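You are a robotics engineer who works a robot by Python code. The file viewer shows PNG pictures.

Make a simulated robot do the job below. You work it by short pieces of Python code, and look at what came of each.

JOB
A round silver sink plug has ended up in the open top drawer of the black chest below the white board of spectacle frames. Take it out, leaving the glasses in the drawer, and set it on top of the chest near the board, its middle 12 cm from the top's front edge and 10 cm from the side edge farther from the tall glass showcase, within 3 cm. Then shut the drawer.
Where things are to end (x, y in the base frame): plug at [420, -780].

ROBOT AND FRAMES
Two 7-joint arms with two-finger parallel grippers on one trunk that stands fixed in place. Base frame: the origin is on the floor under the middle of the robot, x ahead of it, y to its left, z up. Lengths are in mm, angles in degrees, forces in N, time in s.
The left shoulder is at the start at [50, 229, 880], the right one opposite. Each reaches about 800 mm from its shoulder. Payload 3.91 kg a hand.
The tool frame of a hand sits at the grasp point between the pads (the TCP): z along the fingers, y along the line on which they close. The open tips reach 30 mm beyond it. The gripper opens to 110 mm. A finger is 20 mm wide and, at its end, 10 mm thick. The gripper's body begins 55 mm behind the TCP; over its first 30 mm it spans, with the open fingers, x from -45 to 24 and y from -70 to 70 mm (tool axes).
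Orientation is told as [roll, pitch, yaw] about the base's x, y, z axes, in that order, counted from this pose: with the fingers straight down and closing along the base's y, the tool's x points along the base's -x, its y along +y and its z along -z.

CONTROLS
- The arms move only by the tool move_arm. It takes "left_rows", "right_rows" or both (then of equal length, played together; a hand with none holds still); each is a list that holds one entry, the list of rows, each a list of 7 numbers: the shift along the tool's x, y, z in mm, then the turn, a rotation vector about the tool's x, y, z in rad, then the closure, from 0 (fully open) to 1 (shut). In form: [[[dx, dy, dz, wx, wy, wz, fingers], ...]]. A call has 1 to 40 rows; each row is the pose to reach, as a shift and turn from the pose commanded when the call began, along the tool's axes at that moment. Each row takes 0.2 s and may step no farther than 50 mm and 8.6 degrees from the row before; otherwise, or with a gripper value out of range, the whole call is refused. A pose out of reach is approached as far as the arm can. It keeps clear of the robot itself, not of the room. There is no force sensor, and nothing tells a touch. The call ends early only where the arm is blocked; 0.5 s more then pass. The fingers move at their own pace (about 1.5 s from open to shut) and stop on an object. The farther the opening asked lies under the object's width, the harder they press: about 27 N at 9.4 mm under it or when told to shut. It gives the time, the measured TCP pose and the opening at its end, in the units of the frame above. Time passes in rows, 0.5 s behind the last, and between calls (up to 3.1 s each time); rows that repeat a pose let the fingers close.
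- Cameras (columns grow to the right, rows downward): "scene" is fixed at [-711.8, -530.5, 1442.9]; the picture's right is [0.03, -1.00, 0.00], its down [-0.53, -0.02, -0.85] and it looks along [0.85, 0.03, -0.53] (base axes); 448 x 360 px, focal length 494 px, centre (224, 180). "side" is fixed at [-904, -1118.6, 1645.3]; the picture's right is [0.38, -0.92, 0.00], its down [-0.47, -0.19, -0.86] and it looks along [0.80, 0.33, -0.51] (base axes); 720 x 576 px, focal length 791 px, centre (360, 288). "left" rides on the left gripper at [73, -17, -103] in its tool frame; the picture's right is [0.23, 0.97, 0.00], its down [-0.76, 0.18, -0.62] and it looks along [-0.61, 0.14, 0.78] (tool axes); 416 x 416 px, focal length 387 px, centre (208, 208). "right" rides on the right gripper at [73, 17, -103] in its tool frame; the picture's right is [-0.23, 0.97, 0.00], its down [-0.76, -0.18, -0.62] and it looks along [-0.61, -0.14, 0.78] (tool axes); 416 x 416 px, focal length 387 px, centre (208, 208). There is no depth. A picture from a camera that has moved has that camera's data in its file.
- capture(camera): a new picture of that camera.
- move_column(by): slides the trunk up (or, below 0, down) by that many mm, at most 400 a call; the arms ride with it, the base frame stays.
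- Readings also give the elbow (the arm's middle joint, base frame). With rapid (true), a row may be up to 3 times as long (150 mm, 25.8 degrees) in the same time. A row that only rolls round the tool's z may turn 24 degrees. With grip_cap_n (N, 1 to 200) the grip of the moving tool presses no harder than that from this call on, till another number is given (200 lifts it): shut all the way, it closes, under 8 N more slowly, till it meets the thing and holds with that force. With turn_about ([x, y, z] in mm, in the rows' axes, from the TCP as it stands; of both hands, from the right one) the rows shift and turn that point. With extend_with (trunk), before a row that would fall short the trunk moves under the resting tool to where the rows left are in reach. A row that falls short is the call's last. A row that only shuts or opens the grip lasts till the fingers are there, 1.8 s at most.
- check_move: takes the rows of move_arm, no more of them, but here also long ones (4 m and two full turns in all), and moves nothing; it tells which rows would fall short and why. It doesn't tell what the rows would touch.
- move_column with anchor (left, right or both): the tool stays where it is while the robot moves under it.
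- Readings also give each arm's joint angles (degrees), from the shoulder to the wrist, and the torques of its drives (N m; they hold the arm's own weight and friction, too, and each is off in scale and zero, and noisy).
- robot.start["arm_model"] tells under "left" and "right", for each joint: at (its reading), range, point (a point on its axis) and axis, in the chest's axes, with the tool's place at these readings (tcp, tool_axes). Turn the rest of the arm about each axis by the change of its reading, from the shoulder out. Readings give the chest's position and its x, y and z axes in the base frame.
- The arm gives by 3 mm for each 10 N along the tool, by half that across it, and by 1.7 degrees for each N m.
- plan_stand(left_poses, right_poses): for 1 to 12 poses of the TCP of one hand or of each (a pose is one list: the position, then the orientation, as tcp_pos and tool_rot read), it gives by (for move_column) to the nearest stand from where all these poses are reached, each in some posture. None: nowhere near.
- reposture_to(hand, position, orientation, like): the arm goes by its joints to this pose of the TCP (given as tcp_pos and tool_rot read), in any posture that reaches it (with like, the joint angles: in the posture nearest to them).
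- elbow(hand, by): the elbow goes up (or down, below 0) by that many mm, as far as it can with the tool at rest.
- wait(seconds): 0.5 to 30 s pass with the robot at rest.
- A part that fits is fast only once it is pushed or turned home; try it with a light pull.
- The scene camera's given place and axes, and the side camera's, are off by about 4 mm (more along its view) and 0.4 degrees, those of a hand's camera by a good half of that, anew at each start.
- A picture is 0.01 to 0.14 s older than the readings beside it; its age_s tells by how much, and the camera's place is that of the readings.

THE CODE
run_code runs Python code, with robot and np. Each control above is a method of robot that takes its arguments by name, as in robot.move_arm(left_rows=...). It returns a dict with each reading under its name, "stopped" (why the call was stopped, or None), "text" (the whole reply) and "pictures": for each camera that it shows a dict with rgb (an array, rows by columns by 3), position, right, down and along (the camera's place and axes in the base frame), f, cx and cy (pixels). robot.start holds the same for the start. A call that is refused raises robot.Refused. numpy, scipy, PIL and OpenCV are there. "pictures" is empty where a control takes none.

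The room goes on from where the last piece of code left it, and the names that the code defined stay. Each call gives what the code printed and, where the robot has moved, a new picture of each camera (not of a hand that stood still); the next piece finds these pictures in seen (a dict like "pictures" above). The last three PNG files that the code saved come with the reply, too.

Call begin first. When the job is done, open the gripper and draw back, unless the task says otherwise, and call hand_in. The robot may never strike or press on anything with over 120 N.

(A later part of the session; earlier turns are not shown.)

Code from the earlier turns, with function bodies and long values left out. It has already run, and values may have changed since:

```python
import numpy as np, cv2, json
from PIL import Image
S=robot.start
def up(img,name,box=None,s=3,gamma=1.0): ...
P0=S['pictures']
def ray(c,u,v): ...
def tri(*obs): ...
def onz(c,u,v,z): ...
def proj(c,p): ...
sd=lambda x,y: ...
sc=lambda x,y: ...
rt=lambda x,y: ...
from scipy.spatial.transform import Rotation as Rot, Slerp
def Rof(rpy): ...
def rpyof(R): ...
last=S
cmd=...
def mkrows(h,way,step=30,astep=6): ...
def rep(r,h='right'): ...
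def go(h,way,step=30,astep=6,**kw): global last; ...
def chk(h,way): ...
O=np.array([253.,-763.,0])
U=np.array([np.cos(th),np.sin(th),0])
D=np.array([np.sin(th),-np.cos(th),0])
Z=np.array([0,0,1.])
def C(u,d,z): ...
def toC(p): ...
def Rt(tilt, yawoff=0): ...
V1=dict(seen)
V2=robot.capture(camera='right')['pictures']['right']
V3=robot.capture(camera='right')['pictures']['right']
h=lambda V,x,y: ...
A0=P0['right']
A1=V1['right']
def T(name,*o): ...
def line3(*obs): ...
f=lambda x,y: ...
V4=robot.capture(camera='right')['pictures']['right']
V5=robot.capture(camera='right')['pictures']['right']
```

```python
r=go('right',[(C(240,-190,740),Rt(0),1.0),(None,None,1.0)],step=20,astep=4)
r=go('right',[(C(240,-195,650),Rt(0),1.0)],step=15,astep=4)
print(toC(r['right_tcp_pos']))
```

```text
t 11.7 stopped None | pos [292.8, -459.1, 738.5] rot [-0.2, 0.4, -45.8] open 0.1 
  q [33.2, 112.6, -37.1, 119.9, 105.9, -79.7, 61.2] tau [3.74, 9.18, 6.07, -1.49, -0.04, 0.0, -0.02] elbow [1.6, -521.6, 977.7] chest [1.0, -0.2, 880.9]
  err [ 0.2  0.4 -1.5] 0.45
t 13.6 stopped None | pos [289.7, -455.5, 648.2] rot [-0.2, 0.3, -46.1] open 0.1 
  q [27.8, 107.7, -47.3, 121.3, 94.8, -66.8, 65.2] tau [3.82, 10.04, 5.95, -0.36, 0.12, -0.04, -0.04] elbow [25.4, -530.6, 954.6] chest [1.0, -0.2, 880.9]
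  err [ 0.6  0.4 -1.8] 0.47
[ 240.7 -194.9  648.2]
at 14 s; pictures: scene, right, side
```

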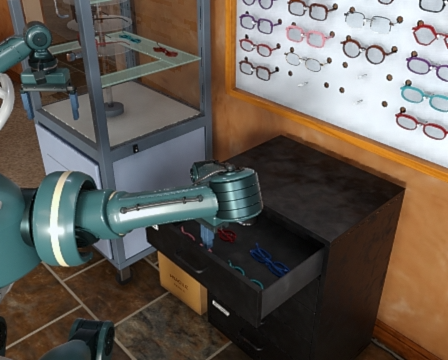

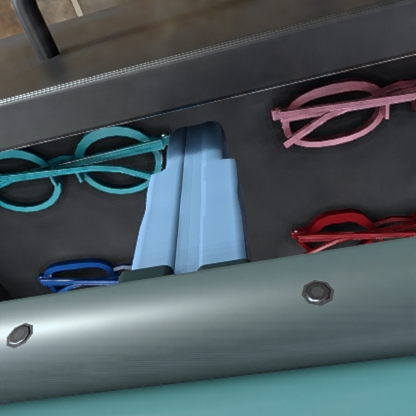

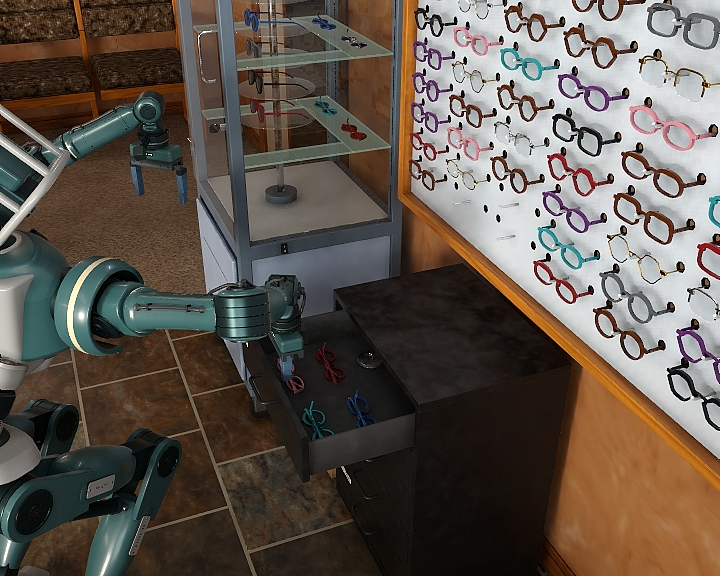

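```python
def quiet(h,way,step=30,astep=6,**kw):
    global last
    rows,end=mkrows(h,way,step,astep)
    r=robot.move_arm(**{h+'_rows':[rows]},**kw); last=r; cmd[h]=end
    return r
for d in np.arange(-205,-234,-4):
    r=quiet('right',[(C(240,d,650),Rt(0),1.0)],step=4)
    c=toC(r['right_tcp_pos']); print(d,c,'lag',round(c[1]-d,1),r['right_tool_rot'],r['right_joint torques'],r['stopped'])
    if c[1]-d>4 or r['stopped']: break
```

```text
-205 [ 240.9 -205.3  650.1] lag -0.3 [-0.1, 0.3, -46.1] [3.17, 9.52, 5.68, -0.42, 0.0, -0.06, 0.02] None
-209 [ 240.2 -208.3  649.8] lag 0.7 [-0.2, 0.3, -46.1] [4.0, 9.35, 5.56, -0.73, 0.13, -0.03, -0.05] None
-213 [ 239.  -210.5  649.3] lag 2.5 [-0.1, -0.1, -45.9] [3.07, 8.77, 5.1, 0.59, 0.56, -0.36, 0.05] None
-217 [ 240.3 -215.1  648.8] lag 1.9 [0.0, -0.2, -45.9] [3.15, 8.73, 4.97, 1.03, 0.77, -0.4, 0.02] None
-221 [ 240.1 -219.2  649.3] lag 1.8 [-0.1, -0.2, -45.9] [2.87, 8.61, 4.88, 1.1, 0.81, -0.46, 0.07] None
-225 [ 240.4 -222.6  649.9] lag 2.4 [-0.1, -0.2, -45.9] [2.61, 9.02, 4.79, 0.71, 0.7, -0.58, 0.03] None
-229 [ 241.2 -227.5  649.4] lag 1.5 [-0.1, -0.2, -45.9] [2.54, 8.64, 4.61, 1.07, 0.68, -0.42, 0.01] None
-233 [ 240.5 -230.4  649.2] lag 2.6 [-0.2, -0.2, -45.9] [2.98, 8.24, 4.96, 1.32, 0.94, -0.16, -0.01] None
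at 19 s; pictures: scene, right, side
```

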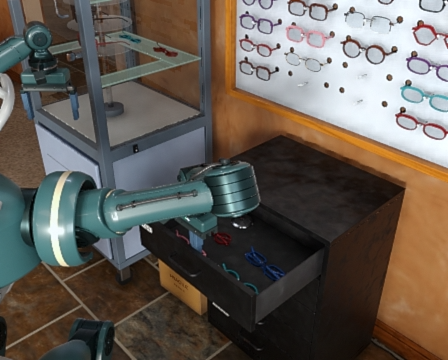

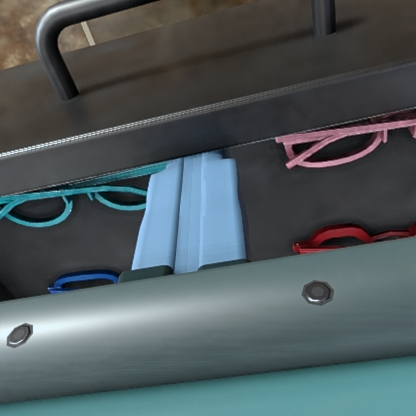

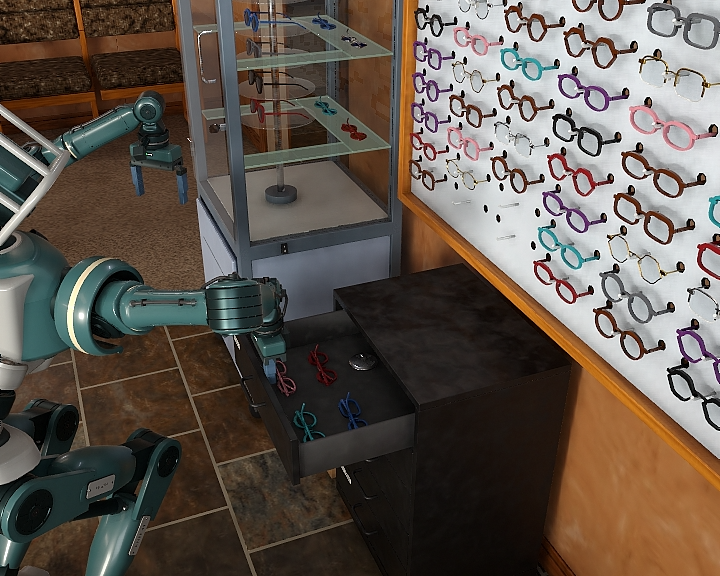

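```python
T('knee',(P0['side'],152,447),(P0['scene'],92,333))
print('showcase caster',toC(onz(P0['side'],258,415,0)))
for d in np.arange(-237,-280,-4):
    r=quiet('right',[(C(240,d,650),Rt(0),1.0)],step=4)
    c=toC(r['right_tcp_pos']); print(d,c,'lag',round(c[1]-d,1),r['right_tool_rot'],r['right_joint torques'],r['stopped'])
    if c[1]-d>4 or r['stopped']: break
```

```text
knee [ 180.4 -151.5  405.8] [ 374.3 -489.   405.8] [6.1, 6.1]
showcase caster [ 886.7 -122.8    0. ]
-237 [ 240.5 -230.6  649.3] lag 6.4 [0.0, -0.5, -46.0] [1.47, 7.47, 3.18, 4.17, 2.17, -1.04, 0.07] None
at 19 s; pictures: scene, side
```

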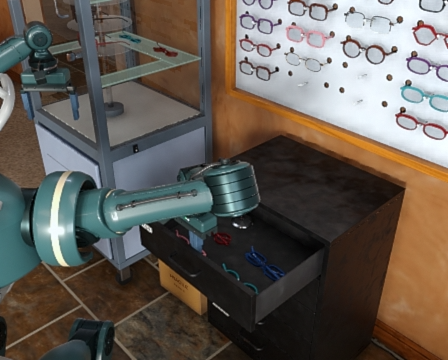

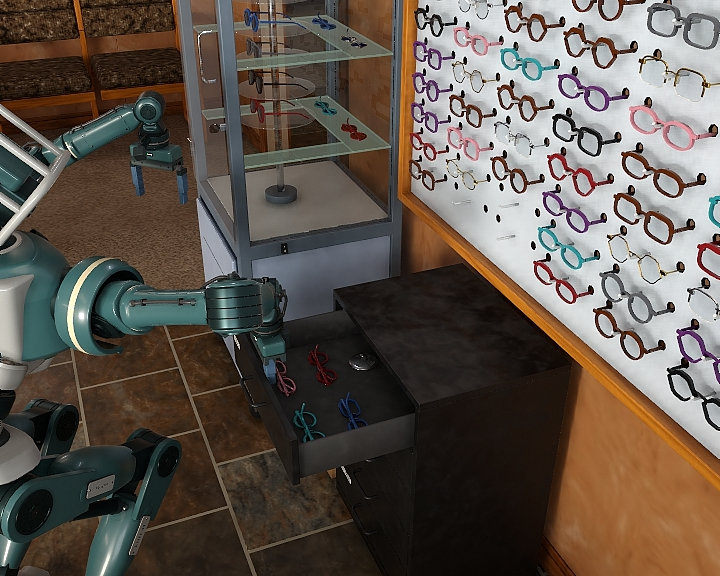

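```python
r=go('right',[(C(240,-215,650),Rt(0),1.0)],step=8)
r=go('right',[(C(240,-210,730),Rt(0),1.0),(C(328,-130,730),Rt(10),0.3)],step=20,astep=4)
V6=robot.capture(camera='right')['pictures']['right']
up(V6['rgb'],'a.png',None,2.5,0.6)
s=robot.capture(camera='side')['pictures']['side']
up(s['rgb'],'b.png',(220,200,380,380),6,0.7)
L=robot.capture(camera='side')['pictures']['side']
up(s['rgb'],'c.png',(100,80,220,220),7,0.7)
```

```text
t 20.3 stopped None | pos [275.1, -442.8, 650.0] rot [-0.1, 0.0, -46.0] open 0.1 
  q [28.0, 110.4, -48.8, 125.9, 94.2, -64.4, 67.9] tau [2.95, 8.73, 6.02, -0.42, -0.04, -0.11, 0.01] elbow [17.5, -525.2, 969.1] chest [-0.1, 0.3, 879.3]
  err [-0.1 -1.3  0. ] 0.22
t 22.9 stopped None | pos [397.1, -440.5, 728.8] rot [-0.2, -9.9, -45.8] open 77.1 
  q [32.4, 74.3, -17.0, 111.0, 73.1, -106.6, 69.3] tau [6.73, 8.73, 6.62, 1.02, -0.17, 0.08, 0.0] elbow [113.9, -526.3, 817.5] chest [-1.0, 0.8, 883.3]
  err [-0.4  0.6 -1.2] 0.22
at 23 s; pictures: scene, right, side, a.png, b.png, c.png
```

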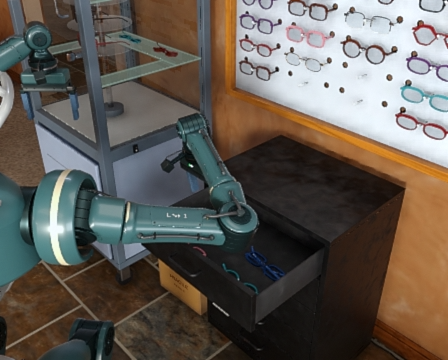

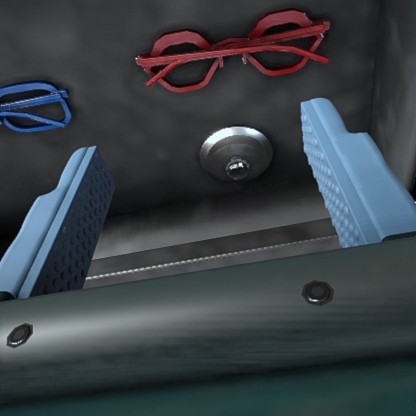

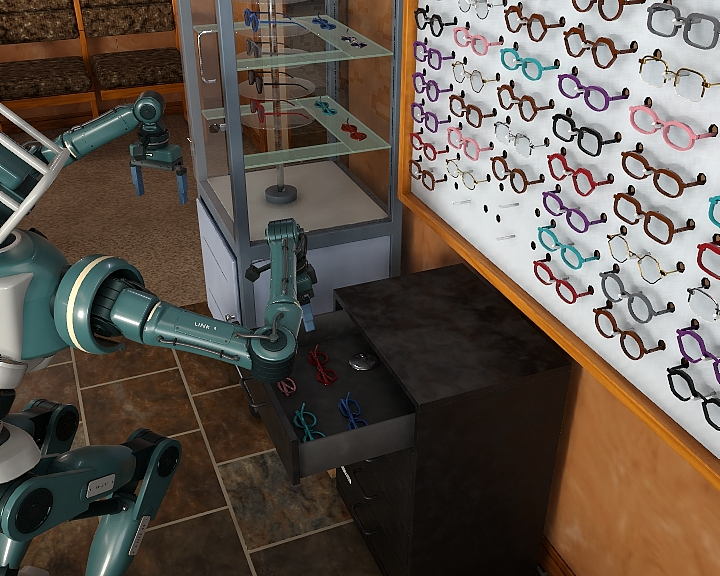

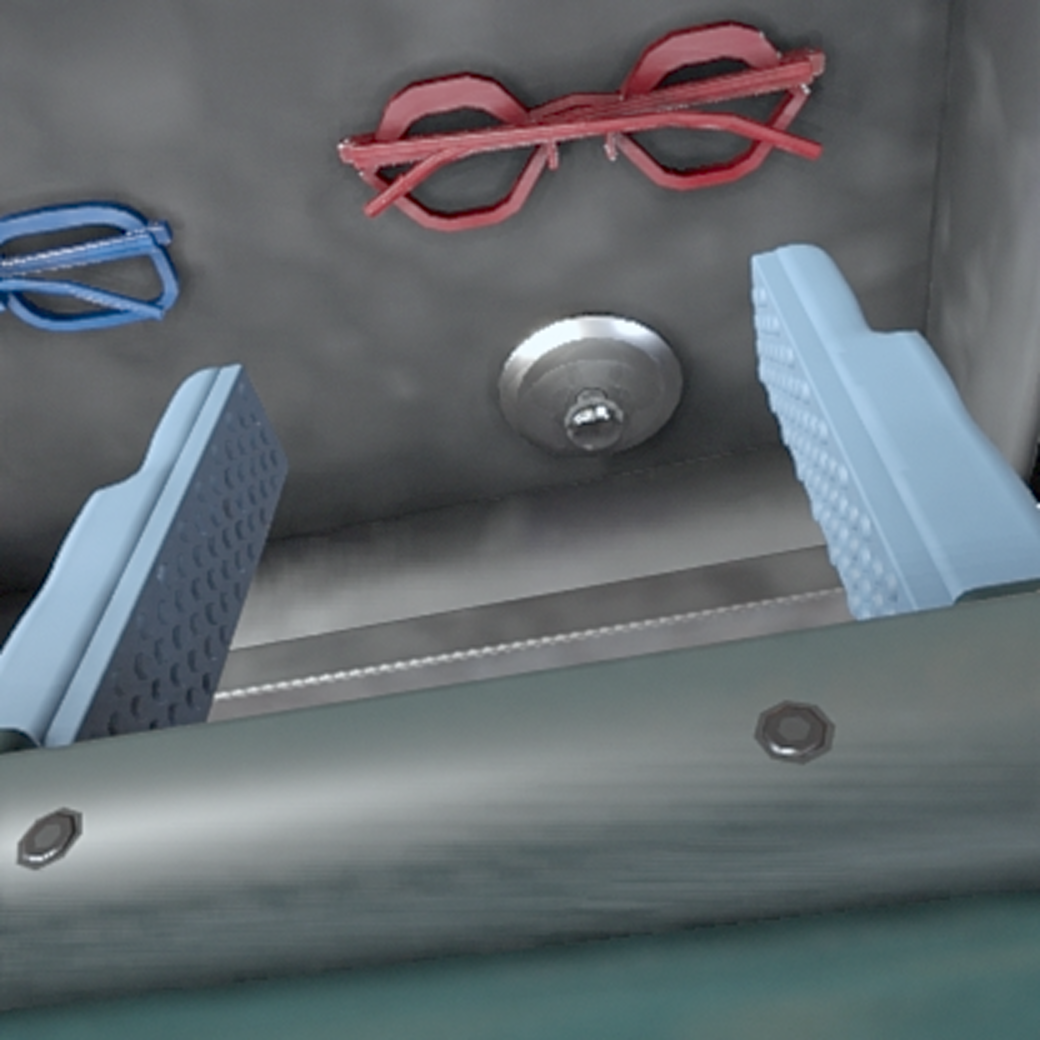

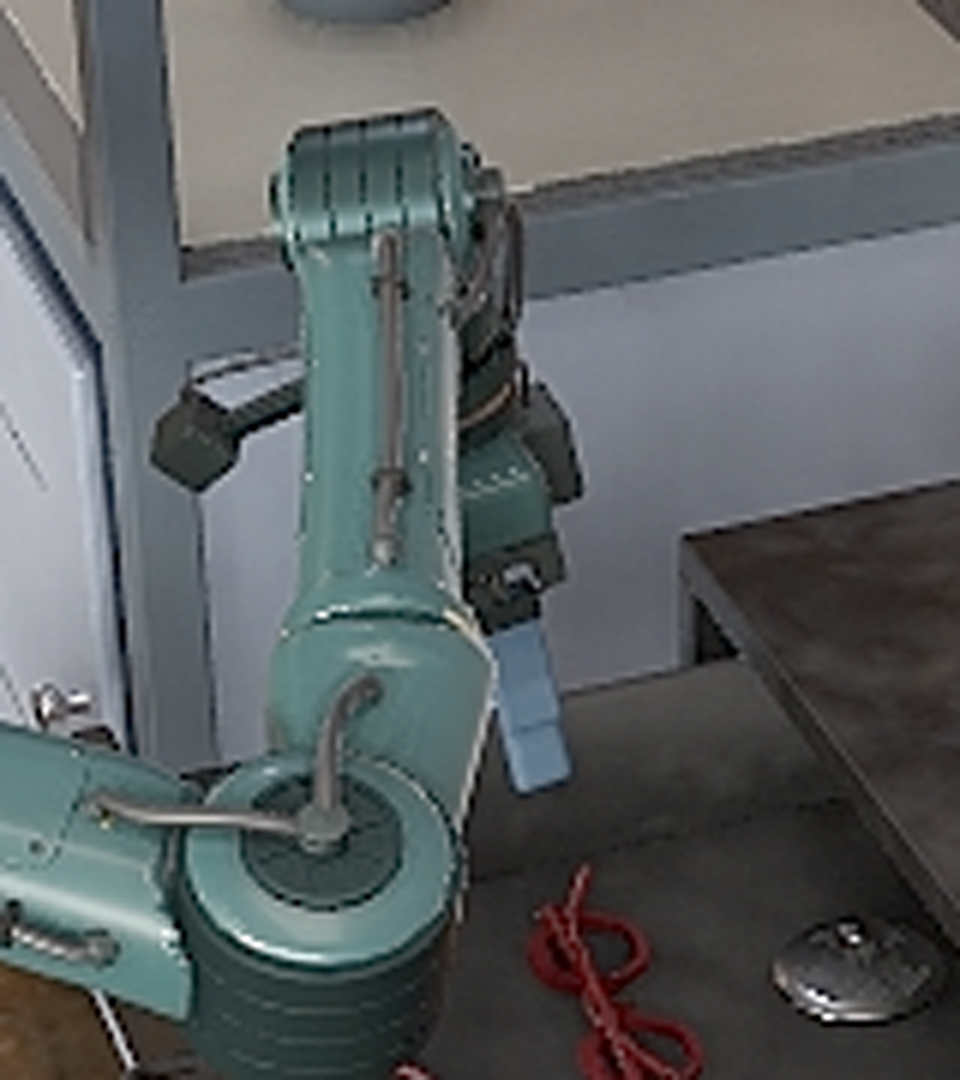

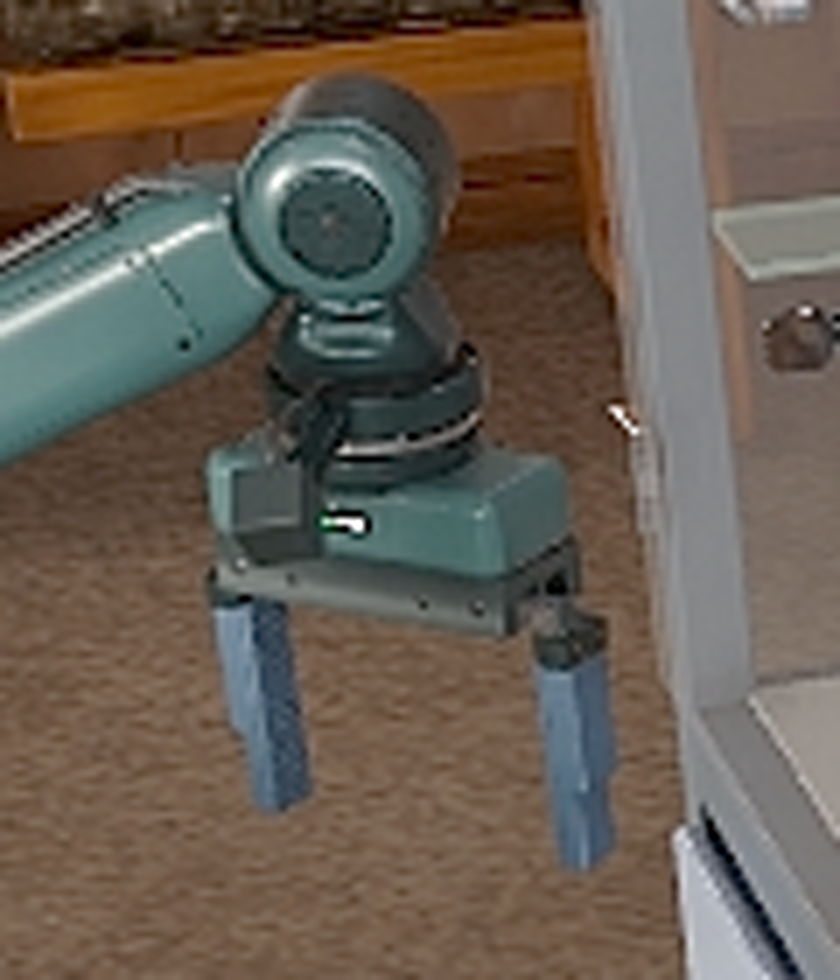

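```python
r=robot.elbow(hand='right',by=150); rep(r)
r=go('right',[(C(328,-110,720),Rt(45),0.6)],step=20,astep=4)
V7=robot.capture(camera='right')['pictures']['right']
s=robot.capture(camera='side')['pictures']['side']
s2=robot.capture(camera='scene')['pictures']['scene']
def overlay(s,r,name,box,sc_=7):
    im=(255*(s['rgb'][box[1]:box[3],box[0]:box[2]]/255.)**0.7).astype(np.uint8)
    im=cv2.resize(im,None,fx=sc_,fy=sc_,interpolation=cv2.INTER_CUBIC)
    p=np.array(r['right_tcp_pos']);R=Rof(r['right_tool_rot'])
    def px(q): 
        a=(proj(s,p+R@np.array(q,float))-np.array(box[:2]))*sc_; return (int(a[0]),int(a[1]))
    for z in (-55,-85,-115):
        cv2.line(im,px([-45,0,z]),px([24,0,z]),(255,255,0),1)
    cv2.line(im,px([-45,0,-55]),px([-45,0,-115]),(255,0,0),1)
    cv2.line(im,px([0,0,30]),px([0,0,-190]),(0,255,0),1)
    cv2.circle(im,px([73,17,-103]),4,(255,0,255),1)
    Image.fromarray(im).save(name)
overlay(s,r,'b.png',(210,240,370,380))
up(V7['rgb'],'a.png',None,2.5,0.6)
```

```text
t 26.1 stopped None | pos [398.9, -442.1, 730.1] rot [0.0, -10.2, -46.0] open 77.1 
  q [147.8, 80.3, -146.0, 111.1, 88.5, -85.4, 72.7] tau [6.06, -8.39, 7.19, -1.28, -0.09, 0.0, -0.01] elbow [98.2, -531.0, 922.2] chest [0.2, -0.9, 879.0]
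t 28.2 stopped None | pos [412.1, -456.0, 719.7] rot [-0.3, -44.8, -45.5] open 43.8 
  q [141.7, 87.3, -147.8, 128.8, 42.6, -83.0, 91.4] tau [5.75, -7.09, 6.69, 0.3, -0.81, -0.09, 0.04] elbow [76.7, -536.7, 887.2] chest [0.4, -1.2, 879.3]
  err [ 0.6 -0.5 -0.3] 0.3
at 28 s; pictures: scene, right, side, b.png, a.png
```

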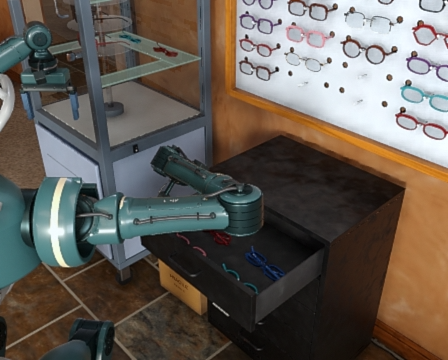

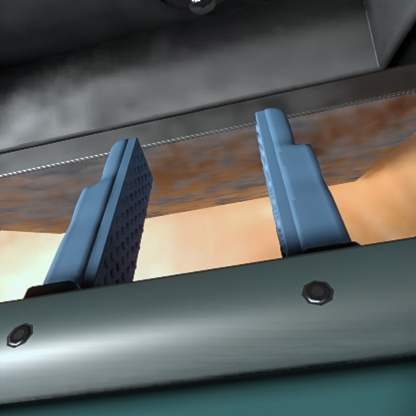

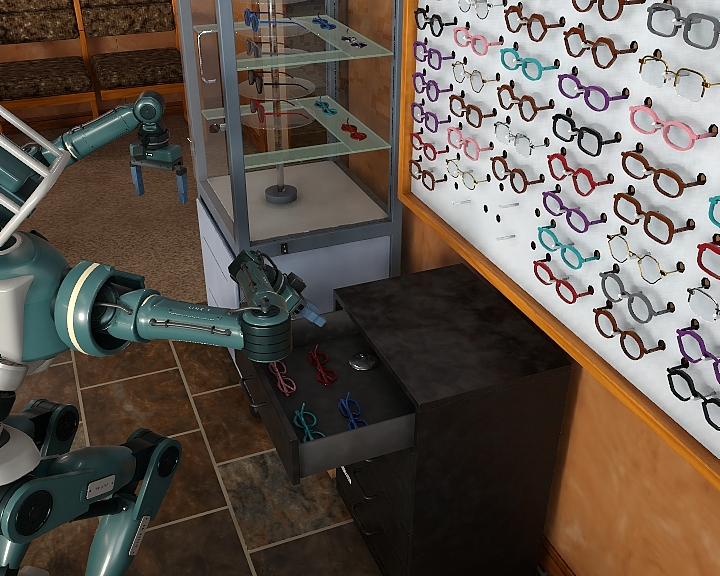

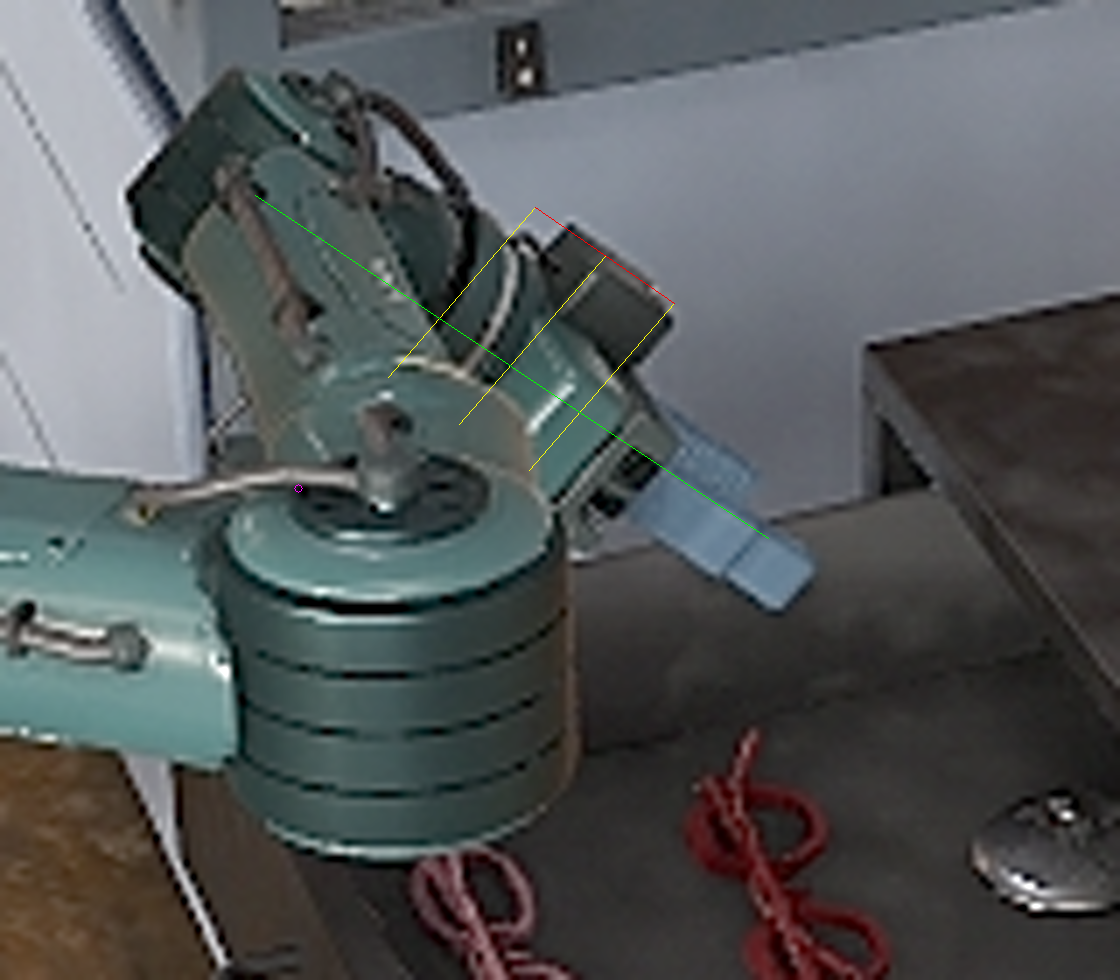

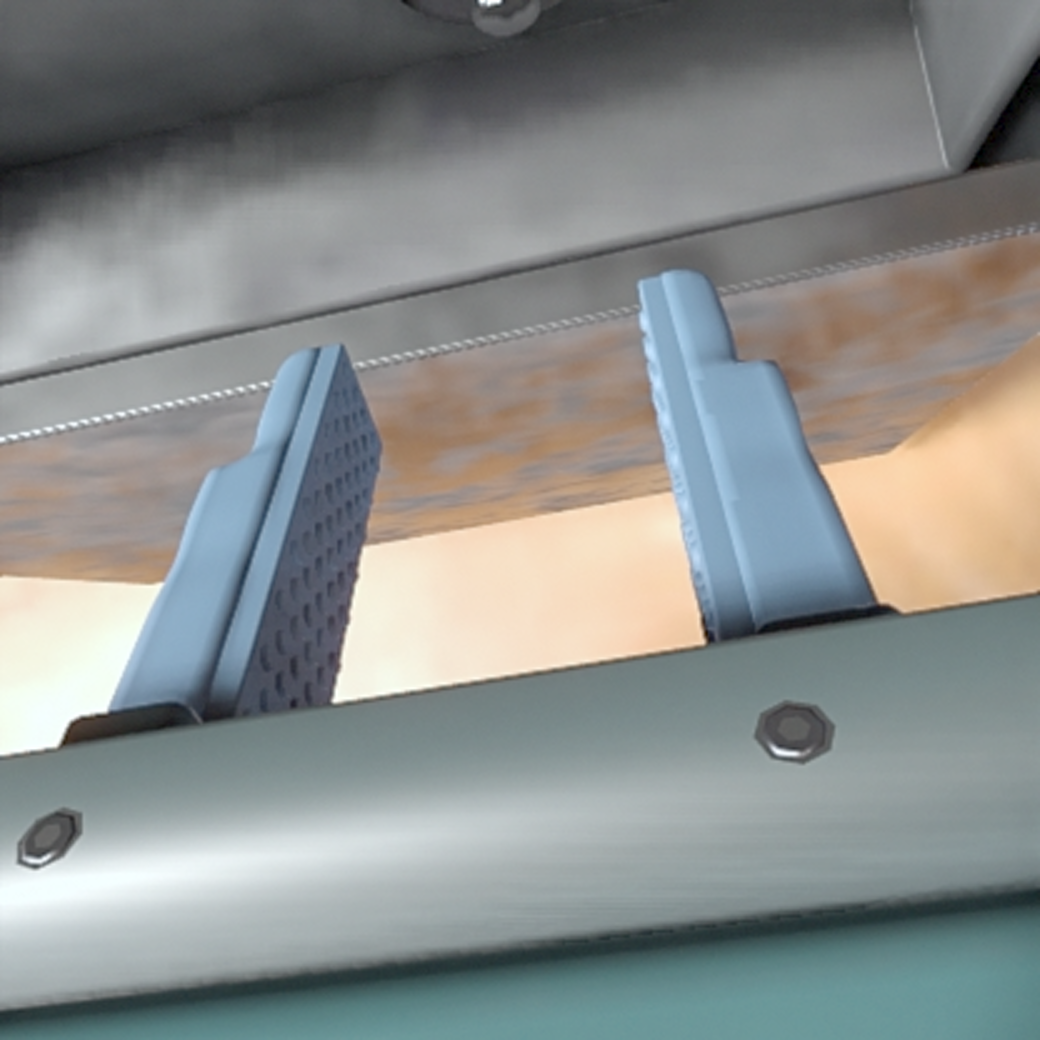

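```python
from scipy.optimize import least_squares
AM=S['arm_model']['right']
def fk(q,chest):
    R=np.eye(3);t=np.zeros(3);pts=[]
    for i in range(7):
        a=np.array(AM['axis'][i]);a/=np.linalg.norm(a);p=np.array(AM['point'][i])
        pts.append(R@p+t+chest)
        Ri=Rot.from_rotvec(a*np.radians(q[i]-AM['at'][i])).as_matrix()
        t=R@(p-Ri@p)+t;R=R@Ri
    return R@np.array(AM['tcp'])+t+chest,R@np.array(AM['tool_axes']).T,np.array(pts)
p,R,pts=fk(last['right_joint angles'],np.array(last['chest position']));print(p,rpyof(R),pts[3],pts[5])
lo,hi=np.array(AM['range']).T
def ik(p,R,chest,q0):
    def res(q):
        a,b,_=fk(q,chest);return np.r_[a-p,200*Rot.from_matrix(b.T@R).as_rotvec(),0.01*(q-q0)]
    s=least_squares(res,np.clip(q0,lo+1,hi-1),bounds=(lo,hi));return s.x,np.linalg.norm(s.fun[:6])
Rg=Rt(48);K=C(328,19,561);Pg=K-Rg[:,2]*22
for cz in (880,980,1050):
  for q0 in ([-19,112,10,115,84,-67,82],[32,74,-17,111,73,-106,69],[141,87,-146,128,42,-83,91],[20,80,-40,111,50,-70,69]):
    q,e=ik(Pg,Rg,np.array([0,0,cz]),np.array(q0,float));_,_,pts=fk(q,np.array([0,0,cz]))
    print(cz,np.round(q),round(e,1),'elbow',toC(pts[3]),'wrist',toC(pts[5]))
T('knob now',h(V6,594,422),h(V7,505,8))
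print(toC(onz(V6,*f(594,422),561)))
```

```text
[ 412.77350267 -456.94023751  721.26691448] [ -0.24703053 -44.90406505 -45.3781986 ] [  79.38704116 -539.32276294  888.56279927] [ 319.17228028 -360.94780153  855.8932934 ]
880 [-66. 119.  20.  96.  29. -47. 123.] 0.0 elbow [ 147.6 -227.6  926.3] wrist [ 328.  -138.5  702.9]
880 [ 16.  66. -30.  96.  18. -65.  78.] 0.0 elbow [  71.3 -286.   755.3] wrist [ 328.  -138.5  702.9]
880 [ 106.   68. -145.   96.   28.  -51.  114.] 0.0 elbow [ 120.2 -233.2  898.5] wrist [ 328.  -138.5  702.9]
880 [ 23.  69. -39.  96.  20. -63.  83.] 0.0 elbow [  71.  -277.2  774.4] wrist [ 328.  -138.5  702.9]
980 [ 12.  53. -27.  82.   5. -55.  78.] 0.0 elbow [  99.5 -312.3  792.1] wrist [ 328.  -138.5  702.9]
980 [ 15.  56. -35.  82.   7. -54.  83.] 0.0 elbow [  97.5 -300.9  807.3] wrist [ 328.  -138.5  702.9]
980 [  84.   58. -140.   82.   19.  -45.  131.] 0.0 elbow [ 171.7 -220.5  946.2] wrist [ 328.  -138.5  702.9]
980 [ 19.  59. -43.  82.   9. -54.  88.] 0.0 elbow [  97.5 -289.7  822.8] wrist [ 328.  -138.5  702.9]
1050 [ 13.  44. -30.  68.  -3. -45.  81.] 0.0 elbow [ 130.7 -325.2  831.8] wrist [ 328.  -138.5  702.9]
1050 [ 17.  48. -38.  68.  -1. -45.  87.] 0.0 elbow [ 128.4 -312.3  845.4] wrist [ 328.  -138.5  702.9]
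1050 [  70.   50. -135.   68.   15.  -41.  139.] 0.0 elbow [ 206.3 -226.8  963.2] wrist [ 328.  -138.5  702.9]
1050 [ 20.  50. -45.  68.   1. -45.  92.] 0.0 elbow [ 128.1 -301.9  857. ] wrist [ 328.  -138.5  702.9]
knob now [ 497.5 -543.3  568.3] [328.5  13.  568.3] [0.1, 0.1]
[327.8  19.7 561. ]
at 28 s; pictures: none, as the robot has not moved
```

```python
chk('right',[(C(328,-55,630),Rg,0.6),(C(328,-28,600),Rg,0.6),(Pg,Rg,0.6)])
r=go('right',[(C(328,-55,635),Rg,0.6)],step=12,astep=3)
print(toC(r['right_tcp_pos']))
V8=robot.capture(camera='right')['pictures']['right']
up(V8['rgb'],'a.png',None,2.5,0.6)
```

```text
every row is in reach
t 30.5 stopped None | pos [450.1, -493.5, 633.4] rot [0.0, -48.0, -45.8] open 43.8 
  q [117.2, 79.8, -141.9, 115.2, 30.5, -67.1, 103.2] tau [6.97, -4.76, 6.94, 0.07, -0.74, -0.13, 0.0] elbow [117.4, -528.4, 886.2] chest [-0.5, 0.5, 872.4]
  err [ 0.3  1.4 -1.6] 0.0
[329.2 -55.8 633.4]
at 30 s; pictures: scene, right, side, a.png
```

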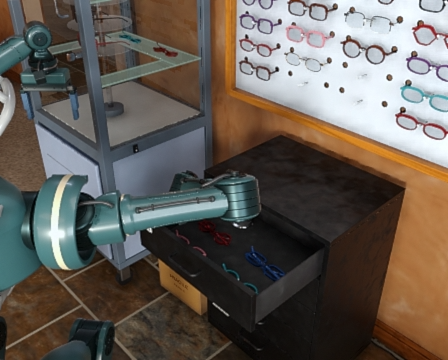

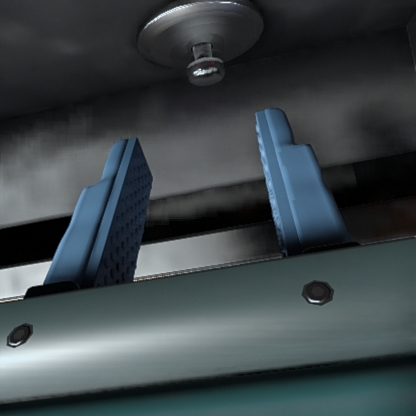

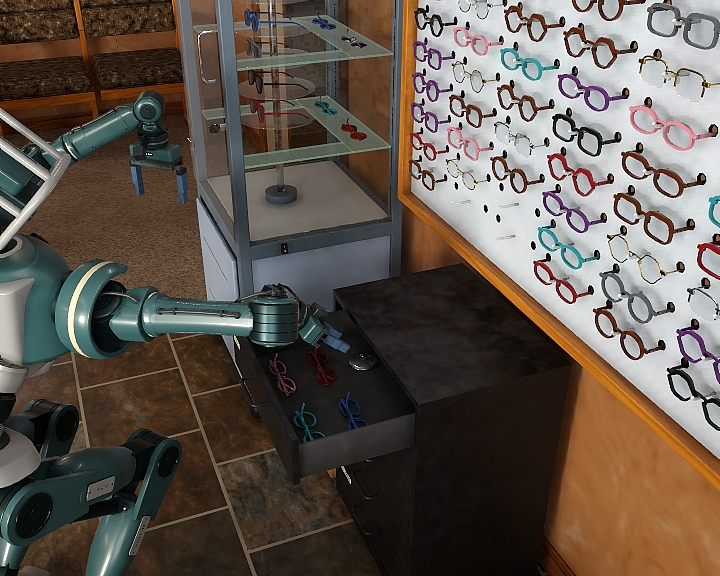

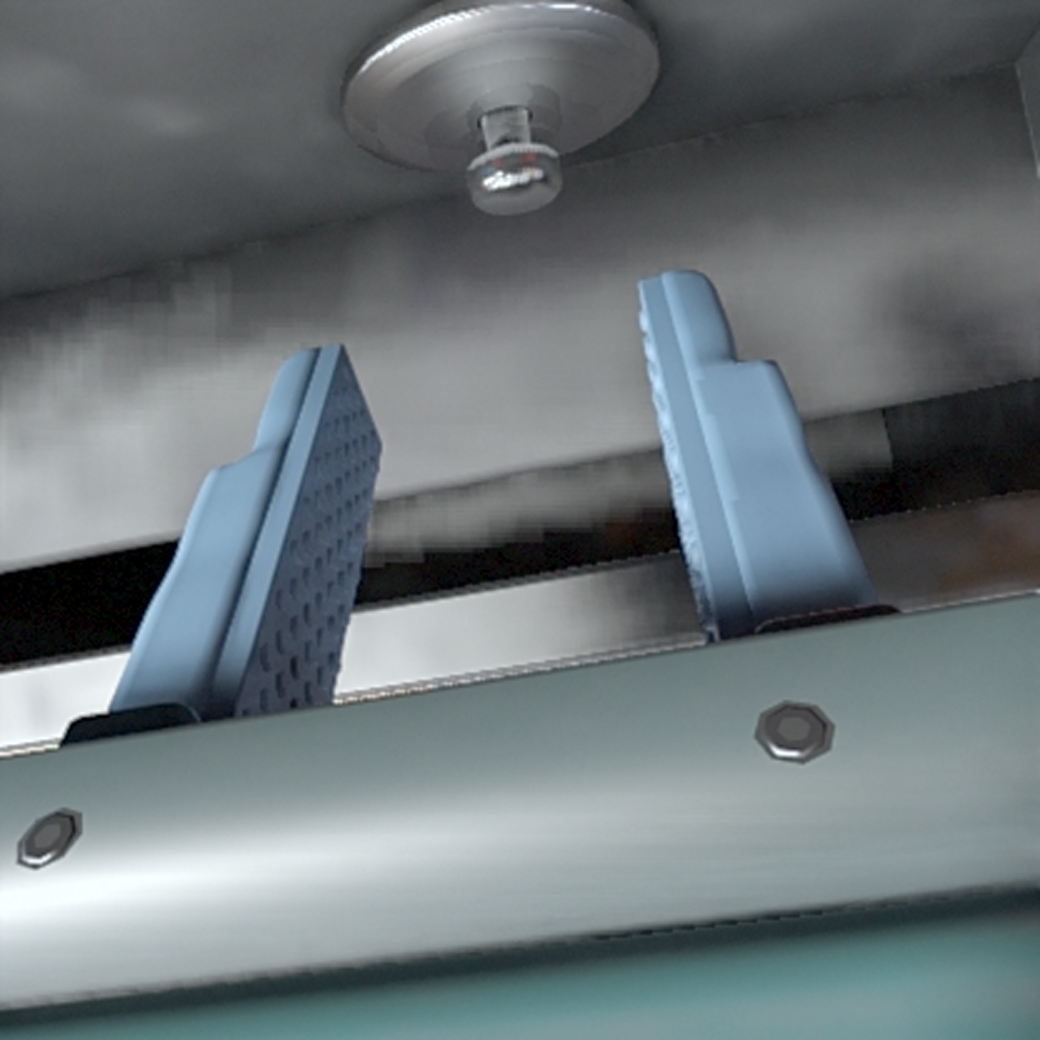

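```python
r=go('right',[(C(328,-30,600),Rg,0.6)],step=8,astep=3)
print(toC(r['right_tcp_pos']))
V9=robot.capture(camera='right')['pictures']['right']
up(V9['rgb'],'a.png',None,2.5,0.6)
T('knob',h(V6,594,422),h(V8,515,178))
print('top edge',line3((V6,f(216,697),f(842,591)),(V7,f(0,441),f(1040,228)),(V8,f(0,752),f(700,643))))
print('under edge',line3((V6,f(232,650),f(826,546)),(V7,f(0,385),f(1040,160)),(V8,f(0,672),f(1040,490))))
s=robot.capture(camera='side')['pictures']['side']
overlay(s,r,'b.png',(260,270,400,400))
```

```text
t 32.2 stopped None | pos [467.4, -514.0, 599.5] rot [0.0, -48.0, -45.8] open 43.8 
  q [104.9, 76.8, -134.4, 107.2, 28.5, -61.3, 105.2] tau [7.64, -2.81, 6.58, -0.41, -0.56, -0.25, 0.02] elbow [134.7, -526.7, 873.1] chest [0.6, 0.2, 868.0]
  err [ 0.2 -1.2 -0.5] 0.0
[327.3 -29.  599.5]
knob [ 500.7 -545.9  563.9] [328.9  17.  563.9] [0.9, 0.9]
top edge [[100, np.float64(4.7), np.float64(663.5)], [330, np.float64(1.1), np.float64(664.6)]]
under edge [[100, np.float64(4.1), np.float64(647.8)], [330, np.float64(2.5), np.float64(647.8)]]
at 32 s; pictures: scene, right, side, a.png, b.png
```

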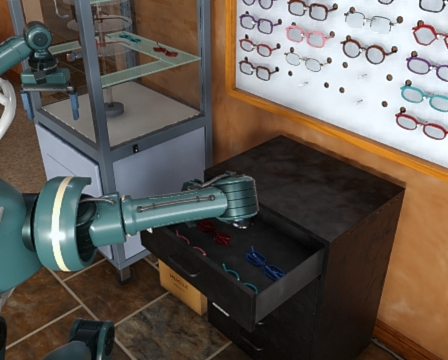

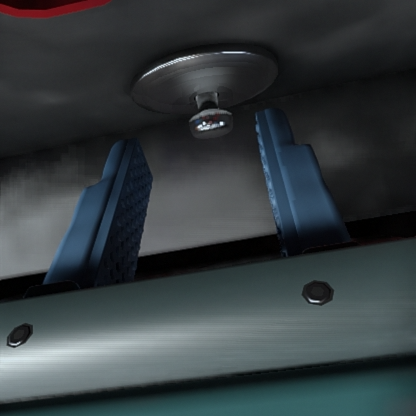

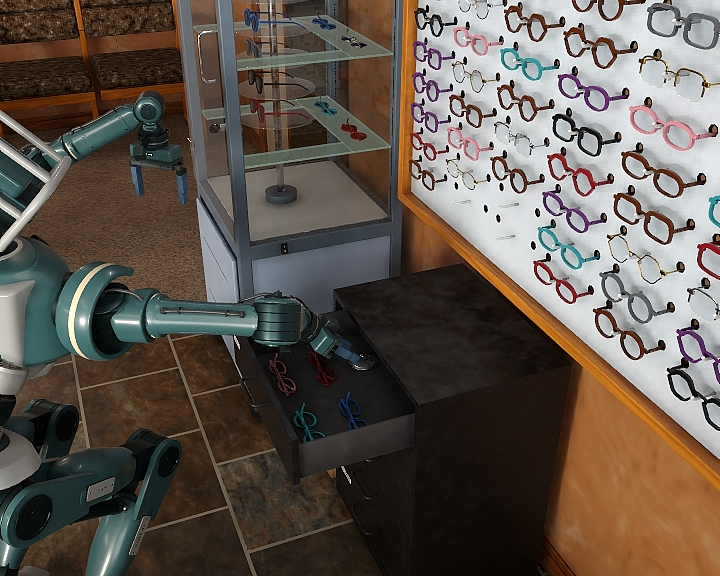

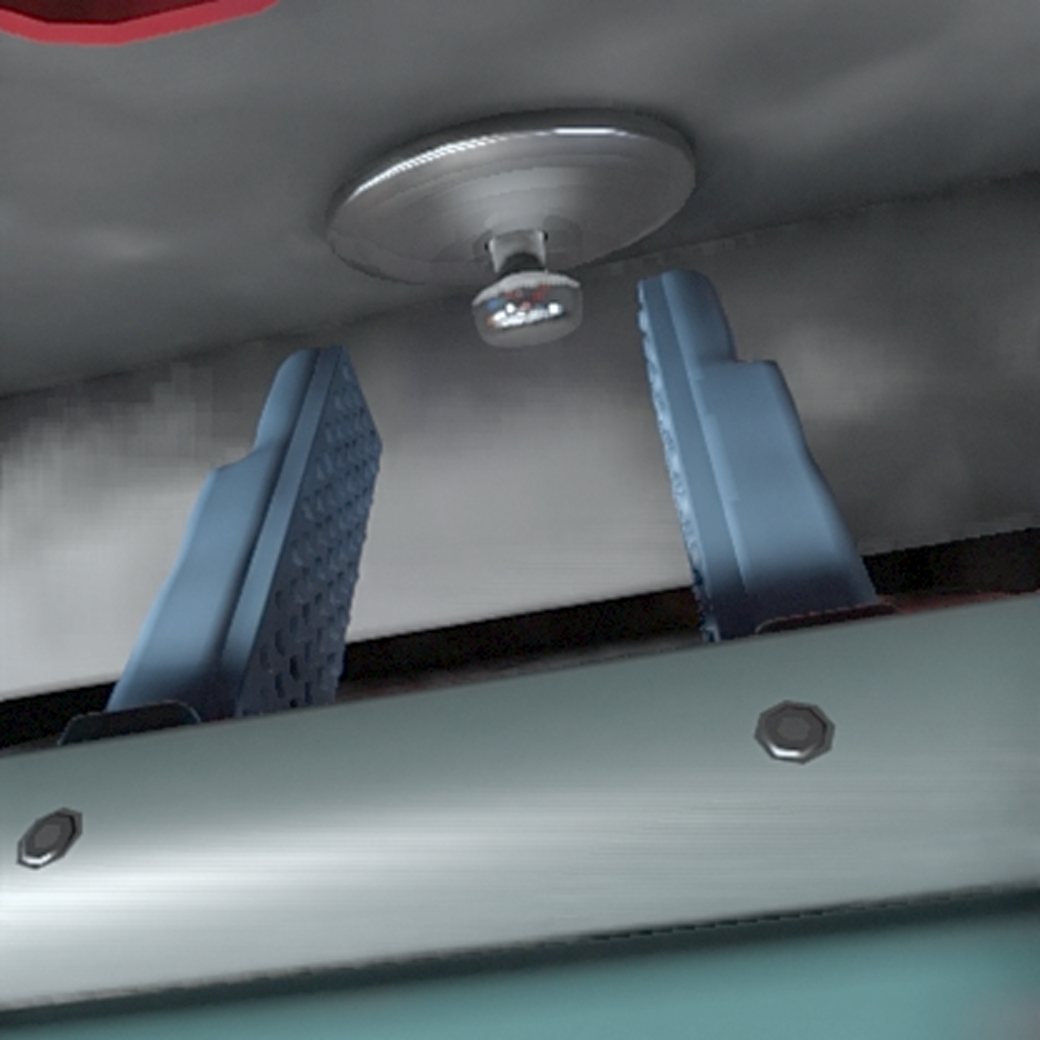

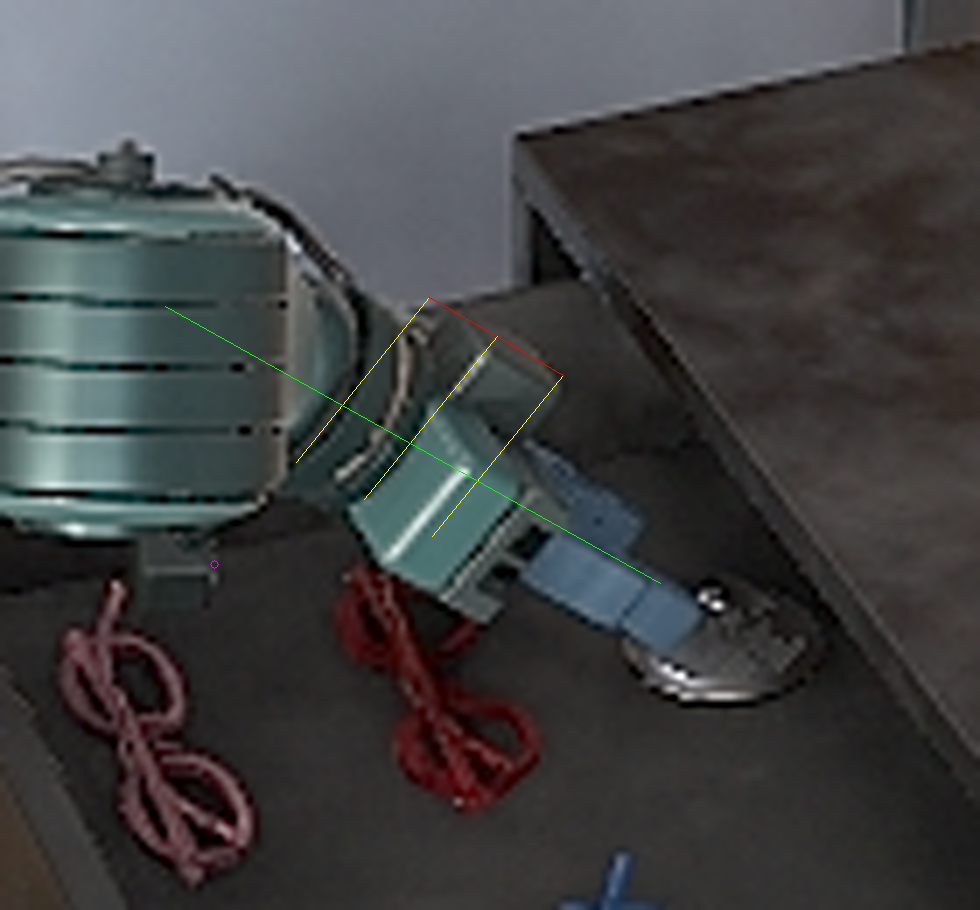

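```python
K=T('knob',h(V6,594,422),h(V8,515,178),h(V9,527,308))
T('stem base',h(V8,505,113),h(V9,517,240),h(V6,592,397))
T('disc',h(V8,501,83),h(V9,511,200),h(V6,591,385))
p=np.array(last['right_tcp_pos']);R=Rof(last['right_tool_rot'])
for q in ([10,22,30],[10,-22,30],[-10,-22,30]):
    print(q,proj(V9,p+R@np.array(q,float))*2.5)
print('knob in tool',R.T@(K-p))
print('head width',107/2.5/387*((K-V9['position'])@V9['along']))
for s_,xo in ((22,0),(21,1),(23,2)):
    Pg=K-Rg[:,2]*s_-Rg[:,0]*xo
    print(s_,xo,'tcp',toC(Pg),'tip low',toC(Pg+Rg@[10,0,30]),'box',toC(Pg+Rg@[-45,0,-55]),'body low',toC(Pg+Rg@[24,0,-40]),'cam',toC(Pg+Rg@[73,17,-103]))
```

```text
knob [ 500.1 -545.4  564.7] [328.9  16.3 564.7] [0.7, 1.1, 0.4]
stem base [ 500.2 -544.9  551.4] [329.3  16.  551.4] [1.5, 0.9, 0.7]
disc [ 501.  -545.6  543.8] [329.4  17.  543.8] [1.2, 0.6, 0.7]
[10, 22, 30] [642.40818376 272.06498171]
[10, -22, 30] [360.52401627 332.80096203]
[-10, -22, 30] [399.60026997 437.82410321]
knob in tool [-4.45572493  1.55199264 56.95636781]
head width 19.49710868217054
22 0 tcp [ 3.289e+02 -1.000e-01  5.794e+02] tip low [328.9  15.5 551.9] box [328.9 -10.8 649.7] body low [328.9 -45.9 588.4] cam [ 345.9 -125.5  594.1]
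21 1 tcp [328.9   1.3 579.5] tip low [328.9  16.9 552. ] box [328.9  -9.4 649.7] body low [328.9 -44.5 588.4] cam [ 345.9 -124.1  594.2]
23 2 tcp [3.289e+02 5.000e-01 5.816e+02] tip low [328.9  16.1 554.1] box [328.9 -10.2 651.8] body low [328.9 -45.3 590.5] cam [ 345.9 -124.9  596.2]
at 32 s; pictures: none, as the robot has not moved
```

```python
Pg=K+U*1.0-Rg[:,2]*22
r=go('right',[(Pg-D*10+Z*5,Rg,0.6),(Pg,Rg,0.6)],step=5,astep=3)
print(toC(r['right_tcp_pos']),toC(Pg))
V10=robot.capture(camera='right')['pictures']['right']
up(V10['rgb'],'a.png',None,2.5,0.6)
s=robot.capture(camera='side')['pictures']['side']
overlay(s,r,'b.png',(270,280,410,400))
```

```text
t 34.4 stopped None | pos [490.5, -533.4, 578.3] rot [0.0, -47.9, -45.8] open 43.8 
  q [95.3, 74.3, -126.0, 98.8, 29.1, -56.5, 103.3] tau [9.01, -0.44, 6.91, 0.18, -0.57, -0.34, -0.06] elbow [153.0, -525.3, 859.5] chest [-0.0, -1.1, 862.7]
  err [ 1.1 -0.4 -1.1] 0.1
[330.3   1.  578.3] [ 3.299e+02 -1.000e-01  5.794e+02]
at 34 s; pictures: scene, right, side, a.png, b.png
```

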